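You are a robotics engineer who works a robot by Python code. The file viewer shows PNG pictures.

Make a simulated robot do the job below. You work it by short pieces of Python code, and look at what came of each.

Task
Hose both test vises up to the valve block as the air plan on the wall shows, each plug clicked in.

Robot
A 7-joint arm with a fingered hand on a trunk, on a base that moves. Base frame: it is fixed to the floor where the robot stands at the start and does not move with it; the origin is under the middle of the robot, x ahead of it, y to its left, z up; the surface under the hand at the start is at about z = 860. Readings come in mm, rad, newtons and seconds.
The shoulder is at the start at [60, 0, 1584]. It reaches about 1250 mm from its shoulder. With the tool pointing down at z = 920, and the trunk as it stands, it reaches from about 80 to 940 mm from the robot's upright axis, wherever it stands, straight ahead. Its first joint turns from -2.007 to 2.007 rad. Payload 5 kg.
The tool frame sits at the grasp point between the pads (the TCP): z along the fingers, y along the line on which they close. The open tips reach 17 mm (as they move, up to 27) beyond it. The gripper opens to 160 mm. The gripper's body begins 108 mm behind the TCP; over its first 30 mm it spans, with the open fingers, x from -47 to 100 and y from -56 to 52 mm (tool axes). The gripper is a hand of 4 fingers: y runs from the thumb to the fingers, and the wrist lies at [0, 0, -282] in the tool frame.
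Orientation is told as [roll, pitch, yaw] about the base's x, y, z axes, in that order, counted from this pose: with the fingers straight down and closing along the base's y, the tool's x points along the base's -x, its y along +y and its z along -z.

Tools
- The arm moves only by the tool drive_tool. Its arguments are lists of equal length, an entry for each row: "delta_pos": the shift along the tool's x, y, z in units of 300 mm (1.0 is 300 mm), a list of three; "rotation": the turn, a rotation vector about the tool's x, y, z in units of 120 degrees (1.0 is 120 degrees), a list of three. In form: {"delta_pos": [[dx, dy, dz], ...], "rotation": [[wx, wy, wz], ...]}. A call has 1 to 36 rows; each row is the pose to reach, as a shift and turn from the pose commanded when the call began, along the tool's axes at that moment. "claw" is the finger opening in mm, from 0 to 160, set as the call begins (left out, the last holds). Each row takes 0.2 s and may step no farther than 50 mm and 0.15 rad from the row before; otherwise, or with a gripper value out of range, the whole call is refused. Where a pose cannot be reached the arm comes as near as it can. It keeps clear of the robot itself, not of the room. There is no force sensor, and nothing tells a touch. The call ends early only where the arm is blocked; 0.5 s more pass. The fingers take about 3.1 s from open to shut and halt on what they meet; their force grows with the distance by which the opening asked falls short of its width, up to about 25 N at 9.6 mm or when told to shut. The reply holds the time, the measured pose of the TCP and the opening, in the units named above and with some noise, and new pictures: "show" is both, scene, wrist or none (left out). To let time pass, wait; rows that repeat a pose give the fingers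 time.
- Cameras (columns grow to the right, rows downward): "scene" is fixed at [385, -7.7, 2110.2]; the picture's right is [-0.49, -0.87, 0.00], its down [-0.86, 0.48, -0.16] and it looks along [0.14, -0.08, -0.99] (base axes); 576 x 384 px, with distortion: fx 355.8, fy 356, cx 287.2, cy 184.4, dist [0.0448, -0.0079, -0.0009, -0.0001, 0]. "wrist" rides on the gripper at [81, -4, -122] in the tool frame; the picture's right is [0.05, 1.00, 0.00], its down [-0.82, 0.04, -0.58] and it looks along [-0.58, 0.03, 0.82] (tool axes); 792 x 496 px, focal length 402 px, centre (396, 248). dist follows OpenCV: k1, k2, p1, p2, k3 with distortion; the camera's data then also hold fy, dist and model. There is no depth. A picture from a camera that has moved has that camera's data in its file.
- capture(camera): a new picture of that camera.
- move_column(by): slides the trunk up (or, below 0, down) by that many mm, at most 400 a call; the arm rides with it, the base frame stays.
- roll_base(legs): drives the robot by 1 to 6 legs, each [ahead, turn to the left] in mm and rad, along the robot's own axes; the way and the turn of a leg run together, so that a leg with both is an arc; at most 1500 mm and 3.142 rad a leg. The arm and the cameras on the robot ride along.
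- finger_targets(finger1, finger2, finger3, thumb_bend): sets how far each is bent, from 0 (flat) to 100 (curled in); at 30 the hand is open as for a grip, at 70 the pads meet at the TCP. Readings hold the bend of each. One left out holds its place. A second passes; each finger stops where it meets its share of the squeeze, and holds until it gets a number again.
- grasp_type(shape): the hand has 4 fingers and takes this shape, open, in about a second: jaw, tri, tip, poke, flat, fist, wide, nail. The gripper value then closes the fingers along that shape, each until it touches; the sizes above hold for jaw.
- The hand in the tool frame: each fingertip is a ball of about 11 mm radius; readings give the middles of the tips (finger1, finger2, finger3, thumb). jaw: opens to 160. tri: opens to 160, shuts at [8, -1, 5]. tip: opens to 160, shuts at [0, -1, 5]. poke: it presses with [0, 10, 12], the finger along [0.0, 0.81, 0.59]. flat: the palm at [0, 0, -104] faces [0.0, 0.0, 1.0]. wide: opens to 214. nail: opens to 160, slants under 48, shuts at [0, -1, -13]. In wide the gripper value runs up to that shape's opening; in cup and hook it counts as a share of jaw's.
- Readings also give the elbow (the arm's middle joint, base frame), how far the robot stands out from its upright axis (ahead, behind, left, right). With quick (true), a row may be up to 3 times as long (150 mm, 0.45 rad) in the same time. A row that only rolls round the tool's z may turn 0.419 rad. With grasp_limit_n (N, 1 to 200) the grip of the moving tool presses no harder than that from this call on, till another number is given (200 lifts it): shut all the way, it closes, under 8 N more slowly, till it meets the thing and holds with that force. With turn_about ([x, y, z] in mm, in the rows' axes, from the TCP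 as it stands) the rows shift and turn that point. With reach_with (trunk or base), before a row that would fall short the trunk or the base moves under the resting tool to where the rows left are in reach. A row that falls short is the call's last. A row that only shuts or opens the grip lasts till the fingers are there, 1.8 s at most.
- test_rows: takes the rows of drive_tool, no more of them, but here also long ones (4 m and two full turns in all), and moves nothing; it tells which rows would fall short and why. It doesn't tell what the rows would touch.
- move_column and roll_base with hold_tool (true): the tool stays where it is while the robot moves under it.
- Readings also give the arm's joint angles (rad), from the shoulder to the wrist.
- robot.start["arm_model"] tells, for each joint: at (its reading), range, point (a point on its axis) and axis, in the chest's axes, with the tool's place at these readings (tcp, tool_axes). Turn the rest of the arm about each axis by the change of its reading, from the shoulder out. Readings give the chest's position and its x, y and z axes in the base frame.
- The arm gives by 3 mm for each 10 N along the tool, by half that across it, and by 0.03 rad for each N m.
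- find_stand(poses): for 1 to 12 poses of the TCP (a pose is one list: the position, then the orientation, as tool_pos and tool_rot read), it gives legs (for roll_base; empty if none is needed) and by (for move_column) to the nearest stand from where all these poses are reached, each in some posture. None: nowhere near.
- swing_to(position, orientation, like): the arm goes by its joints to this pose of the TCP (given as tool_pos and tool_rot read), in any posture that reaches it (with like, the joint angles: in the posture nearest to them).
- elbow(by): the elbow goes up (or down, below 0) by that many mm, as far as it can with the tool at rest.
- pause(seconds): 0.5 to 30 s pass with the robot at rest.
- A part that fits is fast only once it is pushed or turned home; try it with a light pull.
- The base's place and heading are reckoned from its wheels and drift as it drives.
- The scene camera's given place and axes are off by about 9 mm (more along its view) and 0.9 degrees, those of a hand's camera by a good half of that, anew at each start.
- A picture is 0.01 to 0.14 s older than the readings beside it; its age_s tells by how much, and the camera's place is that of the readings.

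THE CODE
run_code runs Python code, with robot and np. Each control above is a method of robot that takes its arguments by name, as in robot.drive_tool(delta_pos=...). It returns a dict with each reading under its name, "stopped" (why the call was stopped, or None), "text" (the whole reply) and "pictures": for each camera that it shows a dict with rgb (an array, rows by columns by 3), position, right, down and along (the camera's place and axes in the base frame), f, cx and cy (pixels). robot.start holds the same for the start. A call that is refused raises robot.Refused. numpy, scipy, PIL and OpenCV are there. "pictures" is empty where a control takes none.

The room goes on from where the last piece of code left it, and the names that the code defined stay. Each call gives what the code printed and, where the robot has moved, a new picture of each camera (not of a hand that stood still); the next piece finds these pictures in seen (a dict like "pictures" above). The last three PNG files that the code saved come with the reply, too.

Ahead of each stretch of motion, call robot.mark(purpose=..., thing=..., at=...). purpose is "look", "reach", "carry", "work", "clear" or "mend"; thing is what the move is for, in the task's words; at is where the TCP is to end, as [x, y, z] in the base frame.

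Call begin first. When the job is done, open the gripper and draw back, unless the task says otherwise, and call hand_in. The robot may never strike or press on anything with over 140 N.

Request:
begin()

```text
The code runs in /workdir/runs/start0.
time_s: 0.0
tool_pos: [505.2, -556.5, 1217.6]
tool_rot: [0.0, -0.001, -0.001]
opening: 159.7
shape: jaw
bend: [30.0, 30.0, 30.0, 30.0]
fingertips: [[30.1, 90.2, 7.0], [0.2, 90.2, 7.3], [-29.5, 89.9, 6.5], [0.0, -91.9, 4.4]]
joint angles: [1.148, 0.942, 0.358, 1.646, -0.49, 0.644, -2.096]
elbow: [248.4, -384.4, 1845.6]
trunk travel left (down, up): [-939.0, 51.0]
robot x, y, heading: [0.9, 1.4, 0.001]
stands out: [573.0, 310.0, 350.0, 664.0]
chest position: [-0.2, -1.1, 1584.6]
chest axes: [[1.0, 0.0, -0.0001], [0.0, 1.0, 0.0002], [0.0001, -0.0002, 1.0]]
at 0 s; pictures: scene, wrist
```

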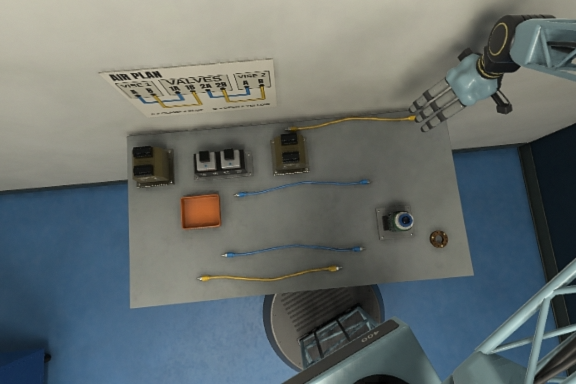

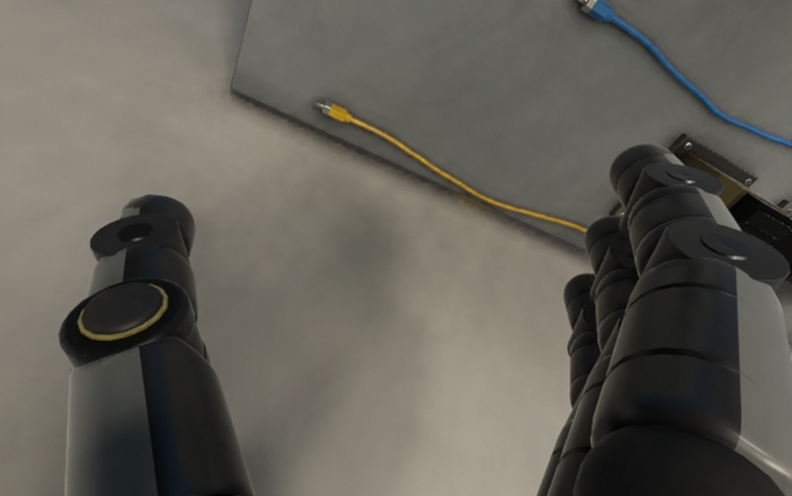

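```python
import numpy as np, cv2
from PIL import Image
s=robot.start
print(s.keys())
for k,v in s.items():
    if k not in('pictures',): print(k,v)
for c,p in s['pictures'].items():
    print(c,{k:v for k,v in p.items() if k!='rgb'})
im=s['pictures']['scene']['rgb']
Image.fromarray(im).resize((1728,1152),Image.LANCZOS).save('scene.png')
Image.fromarray(im[50:200,90:330]).resize((1680,1050),Image.LANCZOS).save('scene2.png')
```

```text
dict_keys(['stopped', 'text', 'time_s', 'tool_pos', 'tool_rot', 'opening', 'shape', 'bend', 'fingertips', 'joint angles', 'elbow', 'trunk travel left (down, up)', 'robot x, y, heading', 'stands out', 'chest position', 'chest axes', 'pictures', 'arm_model'])
stopped None
text time_s: 0.0
tool_pos: [505.2, -556.5, 1217.6]
tool_rot: [0.0, -0.001, -0.001]
opening: 159.7
shape: jaw
bend: [30.0, 30.0, 30.0, 30.0]
fingertips: [[30.1, 90.2, 7.0], [0.2, 90.2, 7.3], [-29.5, 89.9, 6.5], [0.0, -91.9, 4.4]]
joint angles: [1.148, 0.942, 0.358, 1.646, -0.49, 0.644, -2.096]
elbow: [248.4, -384.4, 1845.6]
trunk travel left (down, up): [-939.0, 51.0]
robot x, y, heading: [0.9, 1.4, 0.001]
stands out: [573.0, 310.0, 350.0, 664.0]
chest position: [-0.2, -1.1, 1584.6]
chest axes: [[1.0, 0.0, -0.0001], [0.0, 1.0, 0.0002], [0.0001, -0.0002, 1.0]]
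time_s 0.0
tool_pos [505.2, -556.5, 1217.6]
tool_rot [0.0, -0.001, -0.001]
opening 159.7
shape jaw
bend [30.0, 30.0, 30.0, 30.0]
fingertips [[30.1, 90.2, 7.0], [0.2, 90.2, 7.3], [-29.5, 89.9, 6.5], [0.0, -91.9, 4.4]]
joint angles [1.148, 0.942, 0.358, 1.646, -0.49, 0.644, -2.096]
elbow [248.4, -384.4, 1845.6]
trunk travel left (down, up) [-939.0, 51.0]
robot x, y, heading [0.9, 1.4, 0.001]
stands out [573.0, 310.0, 350.0, 664.0]
chest position [-0.2, -1.1, 1584.6]
chest axes [[1.0, 0.0, -0.0001], [0.0, 1.0, 0.0002], [0.0001, -0.0002, 1.0]]
arm_model {'at': [1.1479, 0.94161, 0.35744, 1.64637, -0.49044, 0.64333, -2.09701], 'range': [[-1.95477, 1.95477], [-0.31416, 2.70526], [-2.56563, 2.56563], [0.03491, 2.56563], [-2.86234, 2.86234], [-2.00713, 2.00713], [-3.00197, 3.00197]], 'point': [[59.9, 0.3, -99.9], [59.9, 0.3, 0.1], [109.6, -110.1, 88.2], [249.1, -383.2, 261.2], [341.7, -460.8, 166.2], [504.2, -555.6, -84.3], [504.3, -555.6, -154.3]], 'axis': [[0.0001, -0.0002, -1.0], [0.9119, 0.4105, 0.0], [0.3318, -0.7372, 0.5886], [0.7697, 0.5723, 0.2828], [0.5188, -0.3026, -0.7996], [0.5037, 0.8639, -0.0001], [0.0007, -0.0005, -1.0]], 'slides': [False, False, False, False, False, False, False], 'tcp': [504.4, -555.7, -366.1], 'tool_axes': [[-1.0, 0.0018, -0.0007], [0.0018, 1.0, -0.0005], [0.0007, -0.0005, -1.0]]}
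scene {'position': array([ 385. ,   -7.7, 2110.2]), 'right': array([-0.4892, -0.8722,  0.    ]), 'down': array([-0.8606,  0.4827, -0.1626]), 'along': array([ 0.1418, -0.0795, -0.9867]), 'f': 355.8, 'cx': 287.2, 'cy': 184.4, 'fy': 356.0, 'dist': array([ 0.0448, -0.0079, -0.0009, -0.0001,  0.    ]), 'model': 'radial', 'age_s': 0.029}
wrist {'position': array([ 422.7, -560.1, 1338.1]), 'right': array([-0.0504,  0.9988,  0.001 ]), 'down': array([0.8148, 0.0405, 0.5783]), 'along': array([ 0.5776,  0.03  , -0.8158]), 'f': 401.7, 'cx': 396.0, 'cy': 248.0, 'age_s': 0.034}
at 0 s; pictures: scene.png, scene2.png
```

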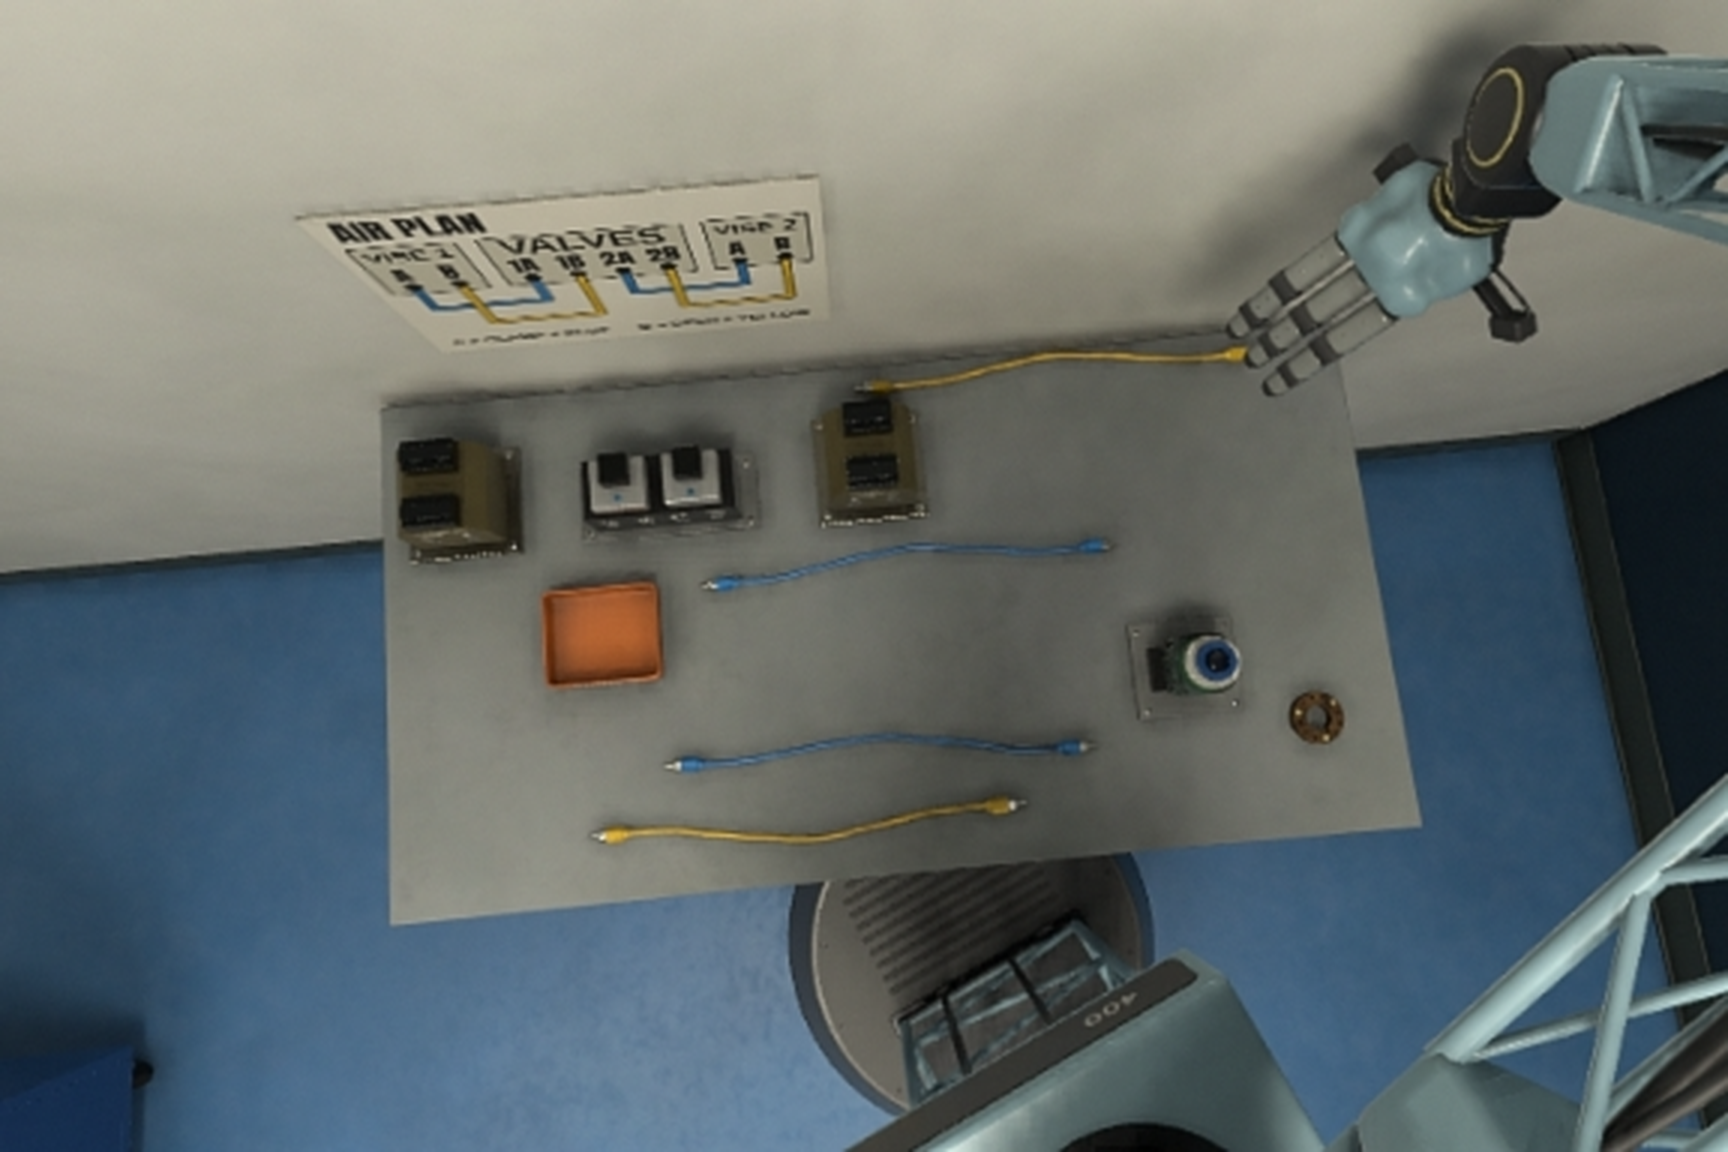

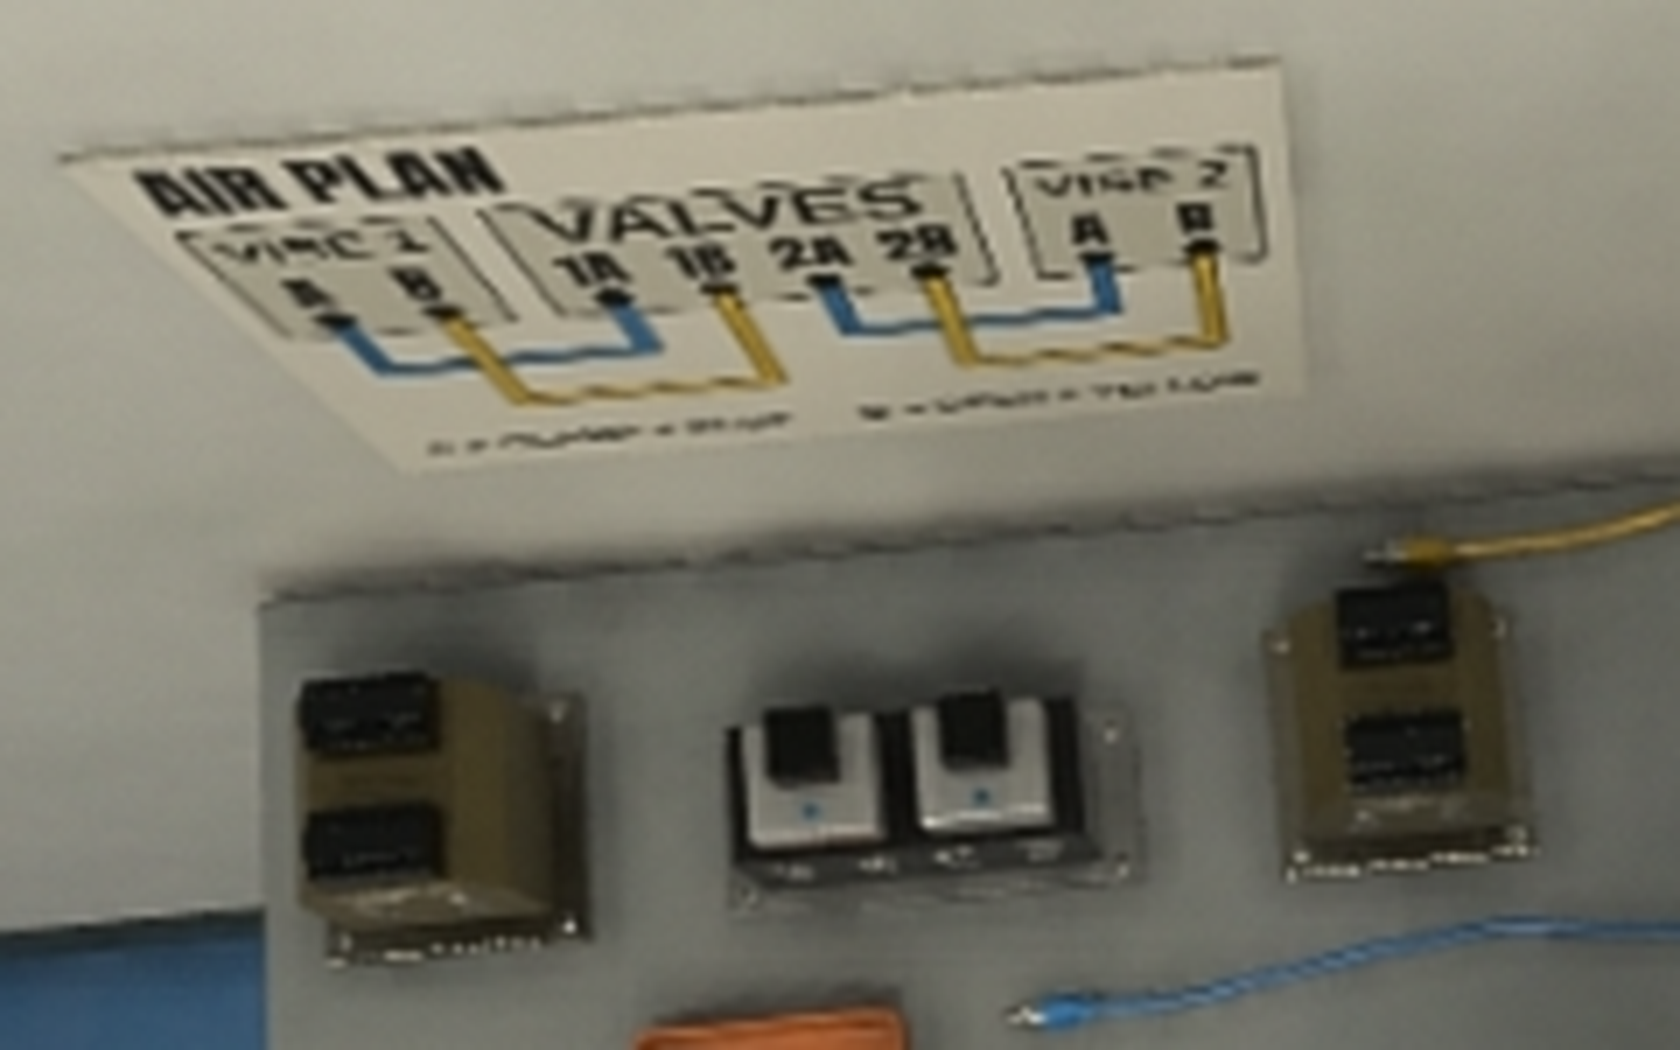

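```python
from scipy.spatial.transform import Rotation as Rot
def ray(cam,u,v):
    if 'dist' in cam and cam.get('dist') is not None:
        K=np.array([[cam['f'],0,cam['cx']],[0,cam.get('fy',cam['f']),cam['cy']],[0,0,1.]])
        x,y=cv2.undistortPoints(np.array([[[u,v]]],float),K,np.array(cam['dist'],float))[0,0]
    else:
        x,y=(u-cam['cx'])/cam['f'],(v-cam['cy'])/cam['f']
    d=np.array(cam['along'])+x*np.array(cam['right'])+y*np.array(cam['down'])
    return np.array(cam['position'],float),d/np.linalg.norm(d)
def onz(cam,u,v,z):
    o,d=ray(cam,u,v); return o+d*(z-o[2])/d[2]
def proj(cam,P):
    P=np.atleast_2d(P)-np.array(cam['position'])
    c=np.stack([P@cam['right'],P@cam['down'],P@cam['along']],1)
    K=np.array([[cam['f'],0,cam['cx']],[0,cam.get('fy',cam['f']),cam['cy']],[0,0,1.]])
    d=np.array(cam['dist'],float) if cam.get('dist') is not None else np.zeros(5)
    return cv2.projectPoints(c,np.zeros(3),np.zeros(3),K,d)[0][:,0,:].squeeze()
ims=[]
for i in range(12):
    r=robot.capture(camera='scene'); ims.append(r['pictures']['scene']['rgb'].astype(float))
sc0=dict(r['pictures']['scene']); sc0['rgb']=np.mean(ims,0).astype(np.uint8)
print(r['text'])
pts={'tFL':(391,924),'tFR':(1420,825),'tBL':(382,408),'tBR':(1335,322),
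'y1L':(610,836),'y1R':(1003,805),'b1L':(688,765),'b1R':(1073,747),'b2L':(722,584),'b2R':(1093,546),'y2L':(878,386),'y2R':(1236,354),
'v1FL':(411,563),'v1FR':(523,553),'v1BR':(520,447),'vbFL':(583,541),'vbFR':(760,527),'vbBR':(756,452),'v2FL':(821,528),'v2FR':(930,517),'v2BL':(812,420),
'trFL':(549,690),'trFR':(663,680),'trBL':(543,590),'trBR':(659,581),'reg':(1190,670)}
P={k:onz(sc0,(u+.5)/3-.5,(v+.5)/3-.5,860) for k,(u,v) in pts.items()}
for k,v in P.items(): print(k,v.round(0))
for a,b in [('tFL','tFR'),('tBL','tBR'),('tFL','tBL'),('tFR','tBR'),('v1FL','v2FR')]:
    d=P[b]-P[a]; print(a,b,np.linalg.norm(d),np.degrees(np.arctan2(d[1],d[0])))
Image.fromarray(sc0['rgb'][120:200,120:320]).resize((2000,800),Image.BICUBIC).save('a.png')
```

```text
taken
tFL [458. 552. 860.]
tFR [ -12. -504.  860.]
tBL [1002.  309.  860.]
tBR [ 533. -750.  860.]
y1L [423. 299. 860.]
y1R [ 234. -106.  860.]
b1L [449. 186. 860.]
b1R [ 250. -210.  860.]
b2L [615.  54. 860.]
b2R [ 440. -352.  860.]
y2L [ 736. -226.  860.]
y2R [ 557. -625.  860.]
v1FL [815. 360. 860.]
v1FR [762. 241. 860.]
v1BR [879. 187. 860.]
vbFL [741. 173. 860.]
vbFR [653. -18. 860.]
vbBR [736. -57. 860.]
v2FL [617. -81. 860.]
v2FR [ 565. -201.  860.]
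v2BL [ 738. -136.  860.]
trFL [603. 286. 860.]
trFR [549. 166. 860.]
trBL [711. 240. 860.]
trBR [654. 117. 860.]
reg [ 260. -373.  860.]
tFL tFR 1155.467111182892 -113.96932010083684
tBL tBR 1158.323554781725 -113.92069190893224
tFL tBL 596.3726711758176 -24.039794632209297
tFR tBR 597.3660996383165 -24.313612439071544
v1FL v2FR 614.198214514963 -114.08810585123165
at 0 s; pictures: a.png
```

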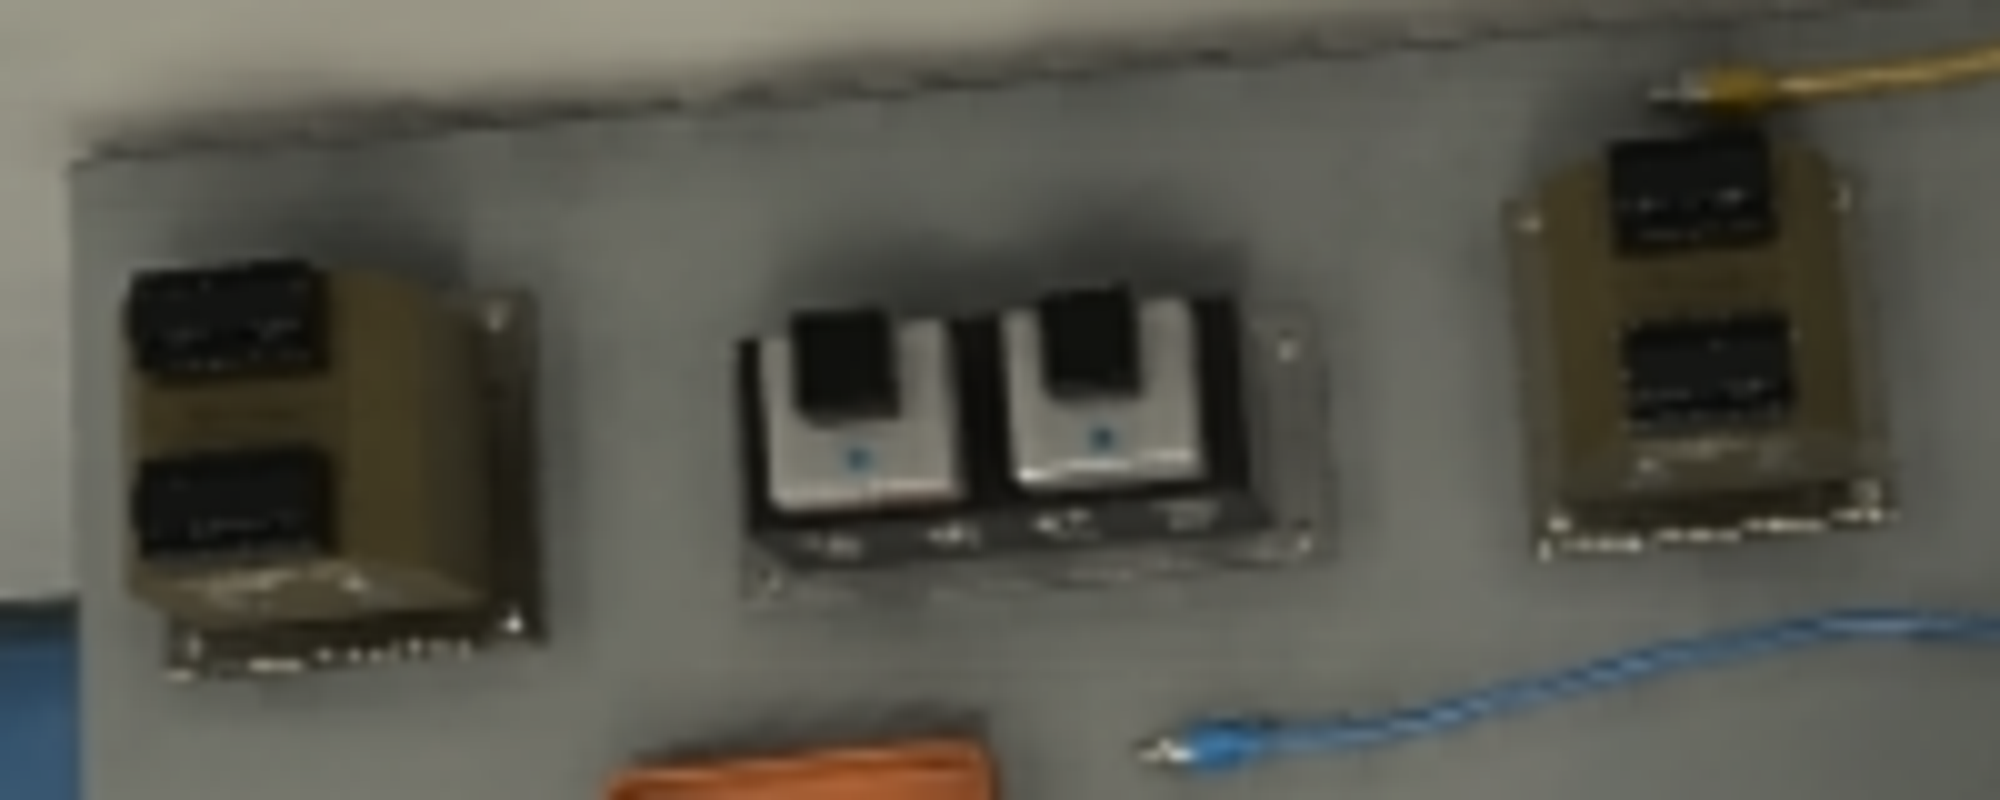

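```python
TH=np.radians(-24.05)
RT=Rot.from_euler('z',TH).as_matrix()
def toT(p): return np.asarray(p,float)@RT
def toB(p): return np.asarray(p,float)@RT.T
for k,v in P.items(): print(k,toT(v).round(0))
for n,(u,v),z in [('floorL',(10,585),0),('floorL2',(375,552),0),('floorR',(1370,462),0),('floorR2',(1555,443),0),('skirt top',(10,573),100)]:
    print(n,toT(onz(sc0,(u+.5)/3-.5,(v+.5)/3-.5,z)).round(0))
w0=s['pictures']['wrist']
for n,(u,v) in {'corner':(232,90),'edge':(560,240),'edge2':(350,143),'edgeO':(350,151),'ytip':(316,104),'ybody0':(331,109),'ybody1':(351,118),'bplug':(598,10),'ymid':(480,197)}.items():
    print(n,toT(onz(w0,u,v,860 if 'edge' in n or n=='corner' else 868)).round(0))
Image.fromarray(w0['rgb'][60:200,220:420]).resize((1400,980),Image.BICUBIC).save('a.png')
Image.fromarray(sc0['rgb'][100:200,380:560]).resize((1440,800),Image.BICUBIC).save('b.png')
```

```text
tFL [193. 690. 860.]
tFR [ 195. -465.  860.]
tBL [790. 690. 860.]
tBR [ 792. -468.  860.]
y1L [264. 445. 860.]
y1R [257.  -2. 860.]
b1L [334. 353. 860.]
b1R [314. -89. 860.]
b2L [539. 300. 860.]
b2R [ 545. -142.  860.]
y2L [765.  94. 860.]
y2R [ 764. -344.  860.]
v1FL [598. 661. 860.]
v1FR [598. 531. 860.]
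v1BR [727. 529. 860.]
vbFL [606. 460. 860.]
vbFR [604. 250. 860.]
vbBR [696. 248. 860.]
v2FL [596. 178. 860.]
v2FR [597.  47. 860.]
v2BL [729. 177. 860.]
trFL [434. 507. 860.]
trFR [433. 376. 860.]
trBL [552. 509. 860.]
trBR [550. 373. 860.]
reg [ 389. -235.  860.]
floorL [ 791. 1776.    0.]
floorL2 [ 793. 1082.    0.]
floorR [ 794. -916.    0.]
floorR2 [  798. -1284.     0.]
skirt top [ 793. 1700.  100.]
corner [ 804. -452.  860.]
edge [797.  19. 860.]
edge2 [ 801. -307.  860.]
edgeO [ 810. -303.  860.]
ytip [ 773. -361.  868.]
ybody0 [ 770. -343.  868.]
ybody1 [ 769. -319.  868.]
bplug [ 556. -139.  868.]
ymid [ 788. -126.  868.]
at 0 s; pictures: a.png, b.png
```

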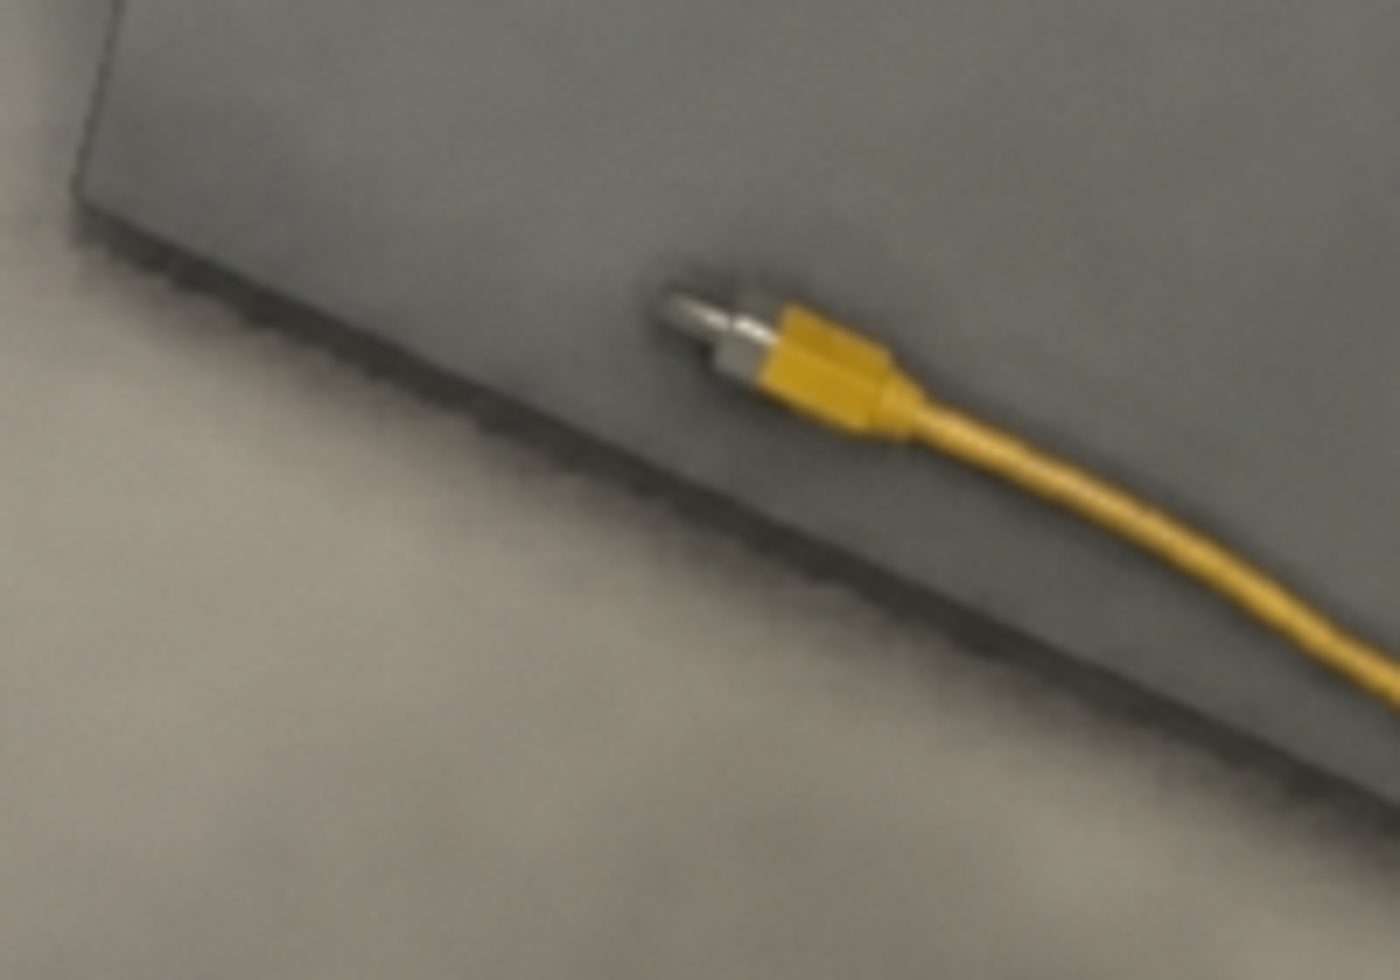

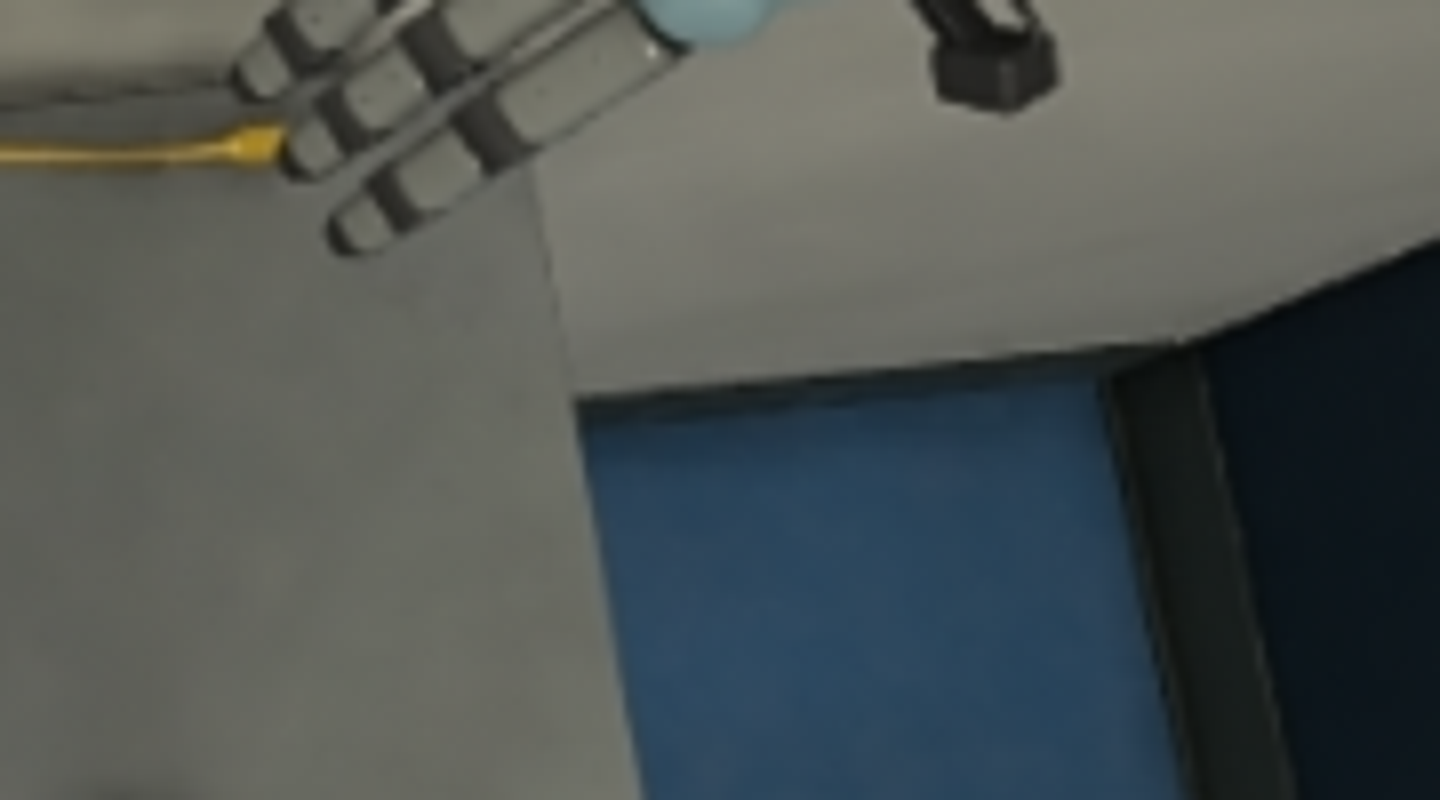

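```python
R0=np.diag([-1.,1,-1])
def rpy2R(r): return Rot.from_euler('xyz',r).as_matrix()@R0
def R2rpy(R): return Rot.from_matrix(R@R0.T).as_euler('xyz')
def Rt(yaw=0,tilt=0,roll=0):
    # bench frame orientation: yaw = heading of tool -x (plug nose), tilt: fingers lean toward the nose, roll about the plug axis
    return Rot.from_euler('z',yaw,degrees=True).as_matrix()@Rot.from_euler('x',roll,degrees=True).as_matrix()@Rot.from_euler('y',-tilt,degrees=True).as_matrix()@R0
print(Rt(0,30).round(2))
CMD={'p':toT(s['tool_pos']),'R':RT.T@rpy2R(s['tool_rot'])}
LOG=[]
def meas(r): return toT(r['tool_pos']),RT.T@rpy2R(r['tool_rot'])
def camT(c):
    d=dict(c)
    for k in('position','right','down','along'): d[k]=toT(c[k])
    return d
from scipy.spatial.transform import Slerp
from scipy.interpolate import PchipInterpolator
def plan(wps,step=40,astep=0.12,ease=True):
    ps=[CMD['p']]+[np.array(w[0],float) for w in wps]; Rs=[CMD['R']]+[w[1] for w in wps]
    rs=Rot.from_matrix(np.array(Rs))
    L=[0]
    for i in range(1,len(ps)):
        L.append(L[-1]+max(np.linalg.norm(ps[i]-ps[i-1])/step,(rs[i]*rs[i-1].inv()).magnitude()/astep,1e-3))
    L=np.array(L); f=PchipInterpolator(L,np.array(ps)) if len(ps)>2 else (lambda t: np.array(ps[0])+np.outer(t/L[-1],ps[1]-ps[0]))
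    sl=Slerp(L,rs)
    t=np.linspace(0,L[-1],600); pp=f(t); rr=sl(np.clip(t,0,L[-1]))
    c=np.r_[0,np.cumsum(np.maximum(np.linalg.norm(np.diff(pp,axis=0),axis=1)/step,(rr[1:]*rr[:-1].inv()).magnitude()/astep)+1e-9)]
    n=int(np.ceil(c[-1]-1e-6))
    if ease and n>=3:
        w=np.ones(n+1); w[0]=.55; w[-1]=.45; u=np.cumsum(w)/w.sum()
    else: n=max(n,1); u=np.arange(1,n+1)/n
    tt=np.clip(np.interp(u*c[-1],c,t),0,L[-1])
    return list(zip(f(tt),sl(tt).as_matrix()))
def rows(path):
    dp=[(CMD['R'].T@(p-CMD['p'])/300).tolist() for p,R in path]
    ro=[(Rot.from_matrix(CMD['R'].T@R).as_rotvec()/np.radians(120)).tolist() for p,R in path]
    return dp,ro
def test(wps,**k):
    path=plan(wps,**k)
    if len(path)>36: path=[path[int(round(i))] for i in np.linspace(0,len(path)-1,36)]
    dp,ro=rows(path); return robot.test_rows(delta_pos=dp,rotation=ro)['text']
def desc(r):
    p,R=meas(r); e=Rot.from_matrix(R@CMD['R'].T).as_rotvec()
    print('t',r['time_s'],'pos',p.round(1),'err',(p-CMD['p']).round(1),'rot err',np.degrees(e).round(2),'open',r['opening'],'stopped',r['stopped'],'q',r['joint angles'])
def run(path,show='wrist',quiet=False,**k):
    global last
    while path:
        seg,path=path[:36],path[36:]
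        dp,ro=rows(seg)
        kw=dict(k)
        if not path and show: kw['show']=show
        r=robot.drive_tool(delta_pos=dp,rotation=ro,**kw); last=r
        CMD['p'],CMD['R']=np.array(seg[-1][0]),np.array(seg[-1][1])
        if r['stopped']:
            print(r['text']); print('STOPPED: command pose uncertain'); break
    if not quiet: desc(r)
    LOG.append(r)
    return r
def go(wps,step=40,astep=0.12,ease=True,hold=0,**k):
    p=plan(wps,step,astep,ease); return run(p+[p[-1]]*hold,**k)
def mark(purpose,thing,p): robot.mark(purpose=purpose,thing=thing,at=[float(x) for x in toB(p)])
r=robot.capture(camera='wrist'); print(r.keys())
print(CMD)
print(test([([560,0,1120],Rt(10,15)),([480,330,1000],Rt(0,25))]))
print(test([([480,330,1000],Rt(0,25)),([539,300,870],Rt(90,25))]))
print(test([([480,330,1000],Rt(0,25)),([600,620,910],Rt(0,30))]))
print(test([([480,330,1000],Rt(0,25)),([264,445,870],Rt(90,30))]))
print(test([([480,330,1000],Rt(0,25)),([450,0,870],Rt(-90,30))]))
print(test([([480,330,1000],Rt(0,25)),([300,300,870],Rt(-150,30))]))
```

```text
[[-0.87  0.    0.5 ]
 [ 0.    1.    0.  ]
 [-0.5   0.   -0.87]]
dict_keys(['stopped', 'text', 'taken', 'pictures'])
{'p': array([ 688.13617933, -302.30429818, 1217.6       ]), 'R': array([[-9.13596785e-01, -4.06620313e-01,  9.13597090e-04],
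       [-4.06620110e-01,  9.13597242e-01,  4.06620245e-04],
       [-9.99999833e-04, -1.05879118e-22, -9.99999500e-01]])}
every row is in reach
fingertips at the last pose, as now bent (base frame): [[587.0, 198.0, 980.0], [612.0, 187.0, 993.0], [637.0, 176.0, 1006.0], [537.0, 21.0, 996.0]]
every row is in reach
fingertips at the last pose, as now bent (base frame): [[522.0, 69.0, 850.0], [533.0, 94.0, 863.0], [544.0, 119.0, 876.0], [699.0, 19.0, 866.0]]
every row is in reach
fingertips at the last pose, as now bent (base frame): [[817.0, 413.0, 888.0], [840.0, 403.0, 903.0], [864.0, 392.0, 918.0], [765.0, 237.0, 906.0]]
every row is in reach
fingertips at the last pose, as now bent (base frame): [[331.0, 316.0, 848.0], [342.0, 339.0, 863.0], [352.0, 363.0, 878.0], [507.0, 264.0, 866.0]]
every row is in reach
fingertips at the last pose, as now bent (base frame): [[502.0, -199.0, 848.0], [491.0, -223.0, 863.0], [481.0, -247.0, 878.0], [326.0, -147.0, 866.0]]
every row is in reach
fingertips at the last pose, as now bent (base frame): [[428.0, 65.0, 848.0], [402.0, 62.0, 863.0], [376.0, 60.0, 878.0], [385.0, 244.0, 866.0]]
at 0 s; pictures: scene, wrist
```

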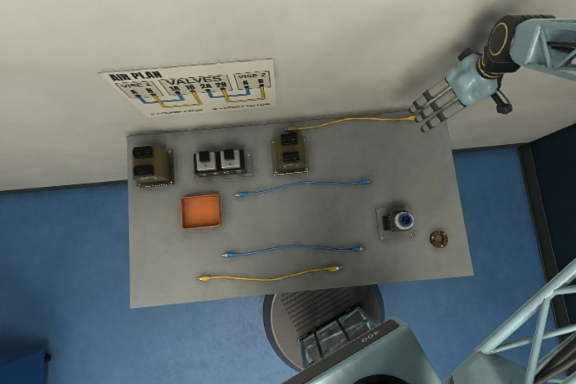

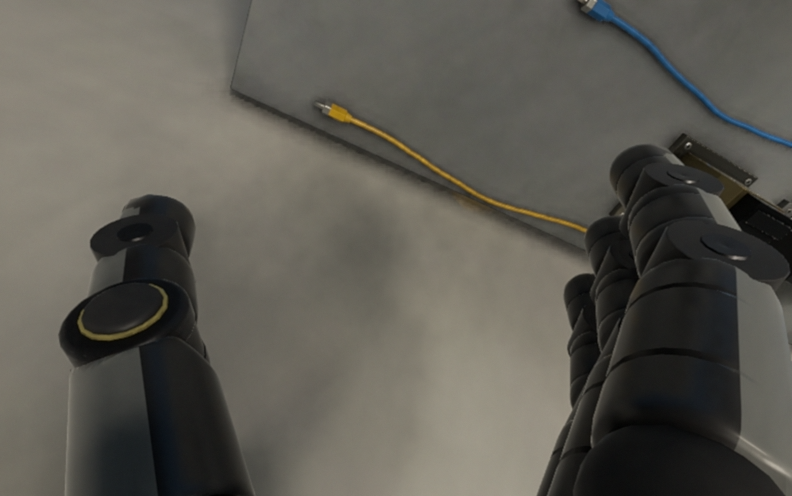

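```python
VIEWS={}
def snap(name,n=4,r=None):
    ims=[];pos=[];ax=[]
    for i in range(n):
        c=robot.capture(camera='wrist')['pictures']['wrist']; ims.append(c['rgb'].astype(float)); pos.append(c['position']); ax.append([c['right'],c['down'],c['along']])
    c=dict(c); c['rgb']=np.clip(np.mean(ims,0),0,255).astype(np.uint8); c['position']=np.mean(pos,0)
    A=np.mean(ax,0); U,_,Vt=np.linalg.svd(A); A=U@Vt; c['right'],c['down'],c['along']=A
    c=camT(c); c['cmd']=(CMD['p'].copy(),CMD['R'].copy()); c['meas']=meas(last); c['tips']=np.array(last['fingertips']); c['spread']=np.std(pos,0)
    VIEWS[name]=c; return c
def crop(c,box,k,fn,gamma=1.0,grid=0,pts=None):
    x0,y0,x1,y1=[int(v) for v in box]
    x0=max(x0,0);y0=max(y0,0)
    im=c['rgb'][y0:y1,x0:x1]; im=(255*(im/255.)**gamma).astype(np.uint8)
    im=cv2.resize(im,None,fx=k,fy=k,interpolation=cv2.INTER_CUBIC)
    if grid:
        for x in range(-(-x0//grid)*grid,x1,grid):
            X=int((x-x0+.5)*k); cv2.line(im,(X,0),(X,10),(255,0,0),1); cv2.putText(im,str(x),(X+2,22),0,.45,(255,0,0),1)
        for y in range(-(-y0//grid)*grid,y1,grid):
            Y=int((y-y0+.5)*k); cv2.line(im,(0,Y),(10,Y),(255,0,0),1); cv2.putText(im,str(y),(12,Y+4),0,.45,(255,0,0),1)
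    if pts is not None:
        for u,v in np.atleast_2d(pts): cv2.drawMarker(im,(int((u-x0+.5)*k),int((v-y0+.5)*k)),(255,0,255),cv2.MARKER_CROSS,9,1)
    Image.fromarray(im).save(fn); return im
mark('reach','blue hose plug (seeing the ports on the way)',[500,150,975])
go([([580,-80,1090],Rt(12,12)),([500,150,975],Rt(0,25))])
c=snap('p1'); print(c['spread'],c['position'])
Image.fromarray(c['rgb'][::-1,::-1]).resize((1584,992),Image.BICUBIC).save('a.png')
```

```text
t 3.5 pos [501.7 147.6 973.5] err [ 1.7 -2.4 -1.5] rot err [-0.05  0.25  0.25] open 159.7 stopped None q [0.164, 1.319, 0.086, 2.234, 0.255, -0.85, -1.525]
[0. 0. 0.] [ 375.49083702  142.82367211 1050.2       ]
at 4 s; pictures: scene, wrist, a.png
```

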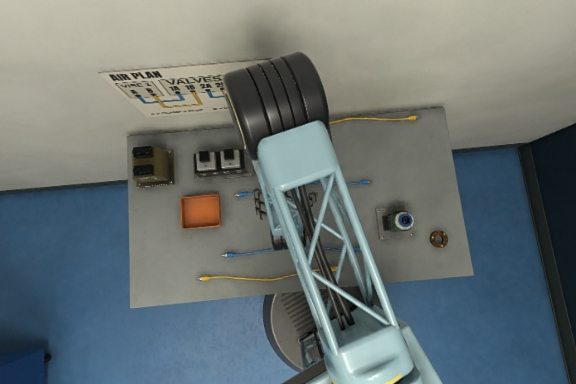

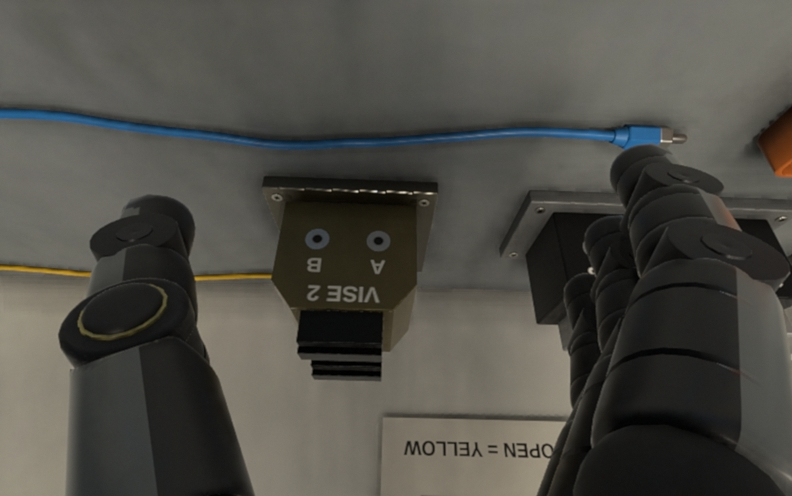

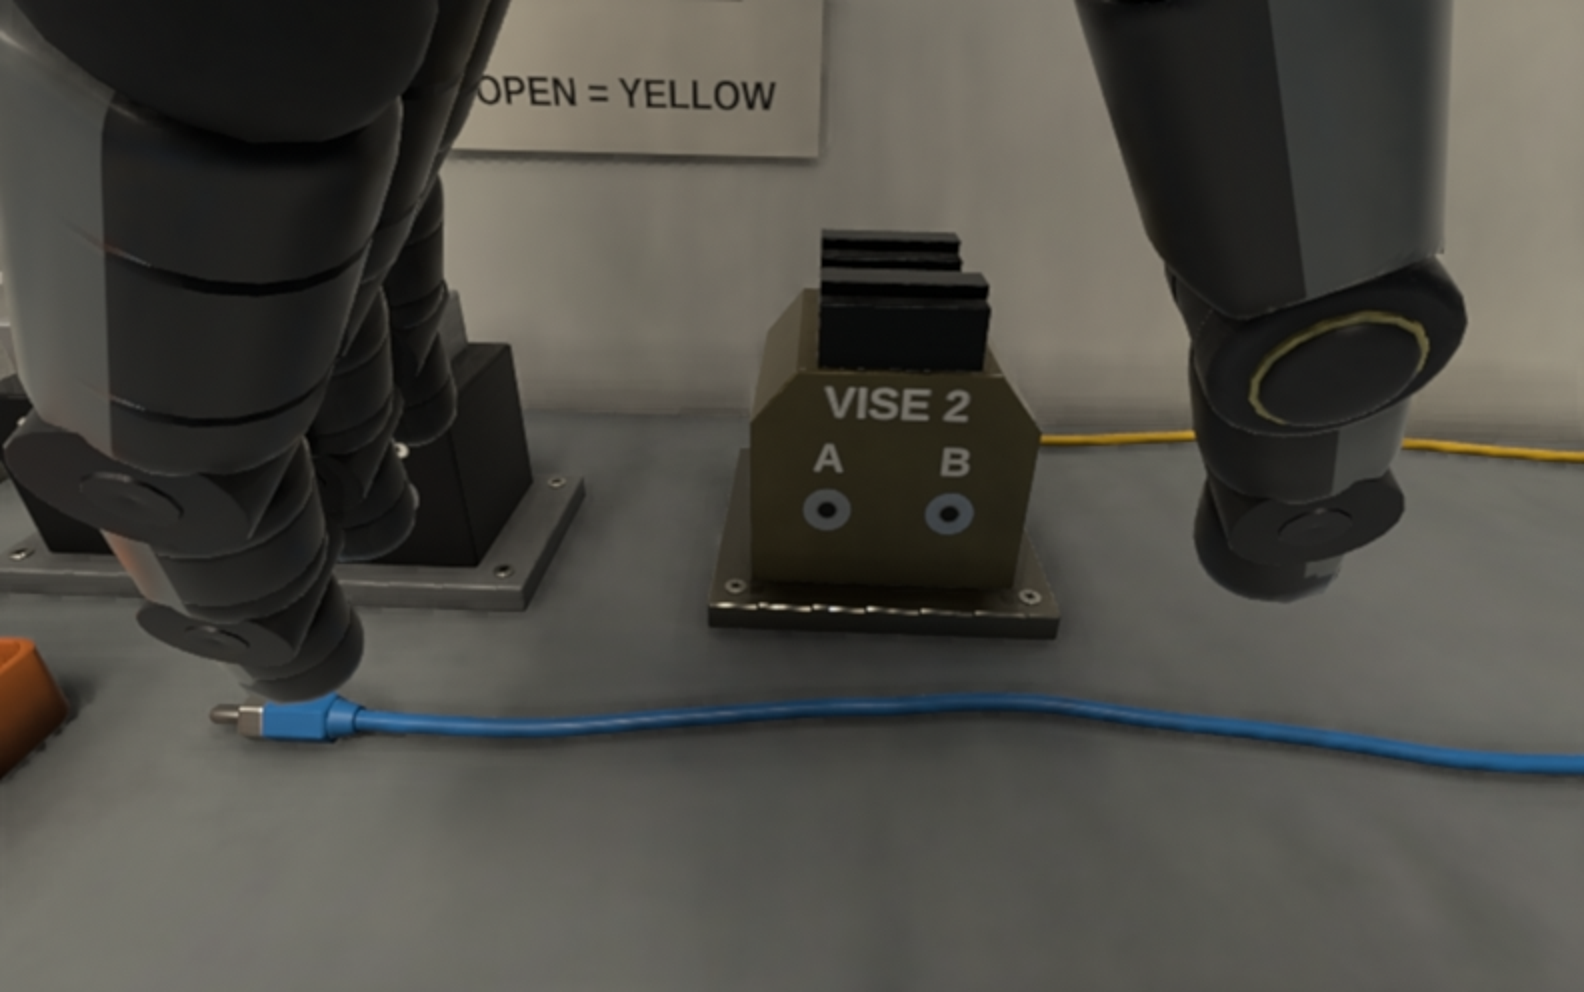

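```python
mark('reach','blue hose plug (seeing the ports on the way)',[500,345,975])
go([([500,345,975],Rt(10,25))])
c=snap('p2'); print(c['spread'],c['position'])
Image.fromarray(c['rgb'][::-1,::-1]).resize((1584,992),Image.BICUBIC).save('a.png')
```

```text
t 5.2 pos [500.7 342.6 973.8] err [ 0.7 -2.4 -1.2] rot err [-0.2  -0.07 -0.2 ] open 159.7 stopped None q [-0.147, 1.285, 0.164, 2.063, 0.534, -0.691, -1.662]
[0. 0. 0.] [ 377.63812473  319.10140512 1049.        ]
at 5 s; pictures: scene, wrist, a.png
```

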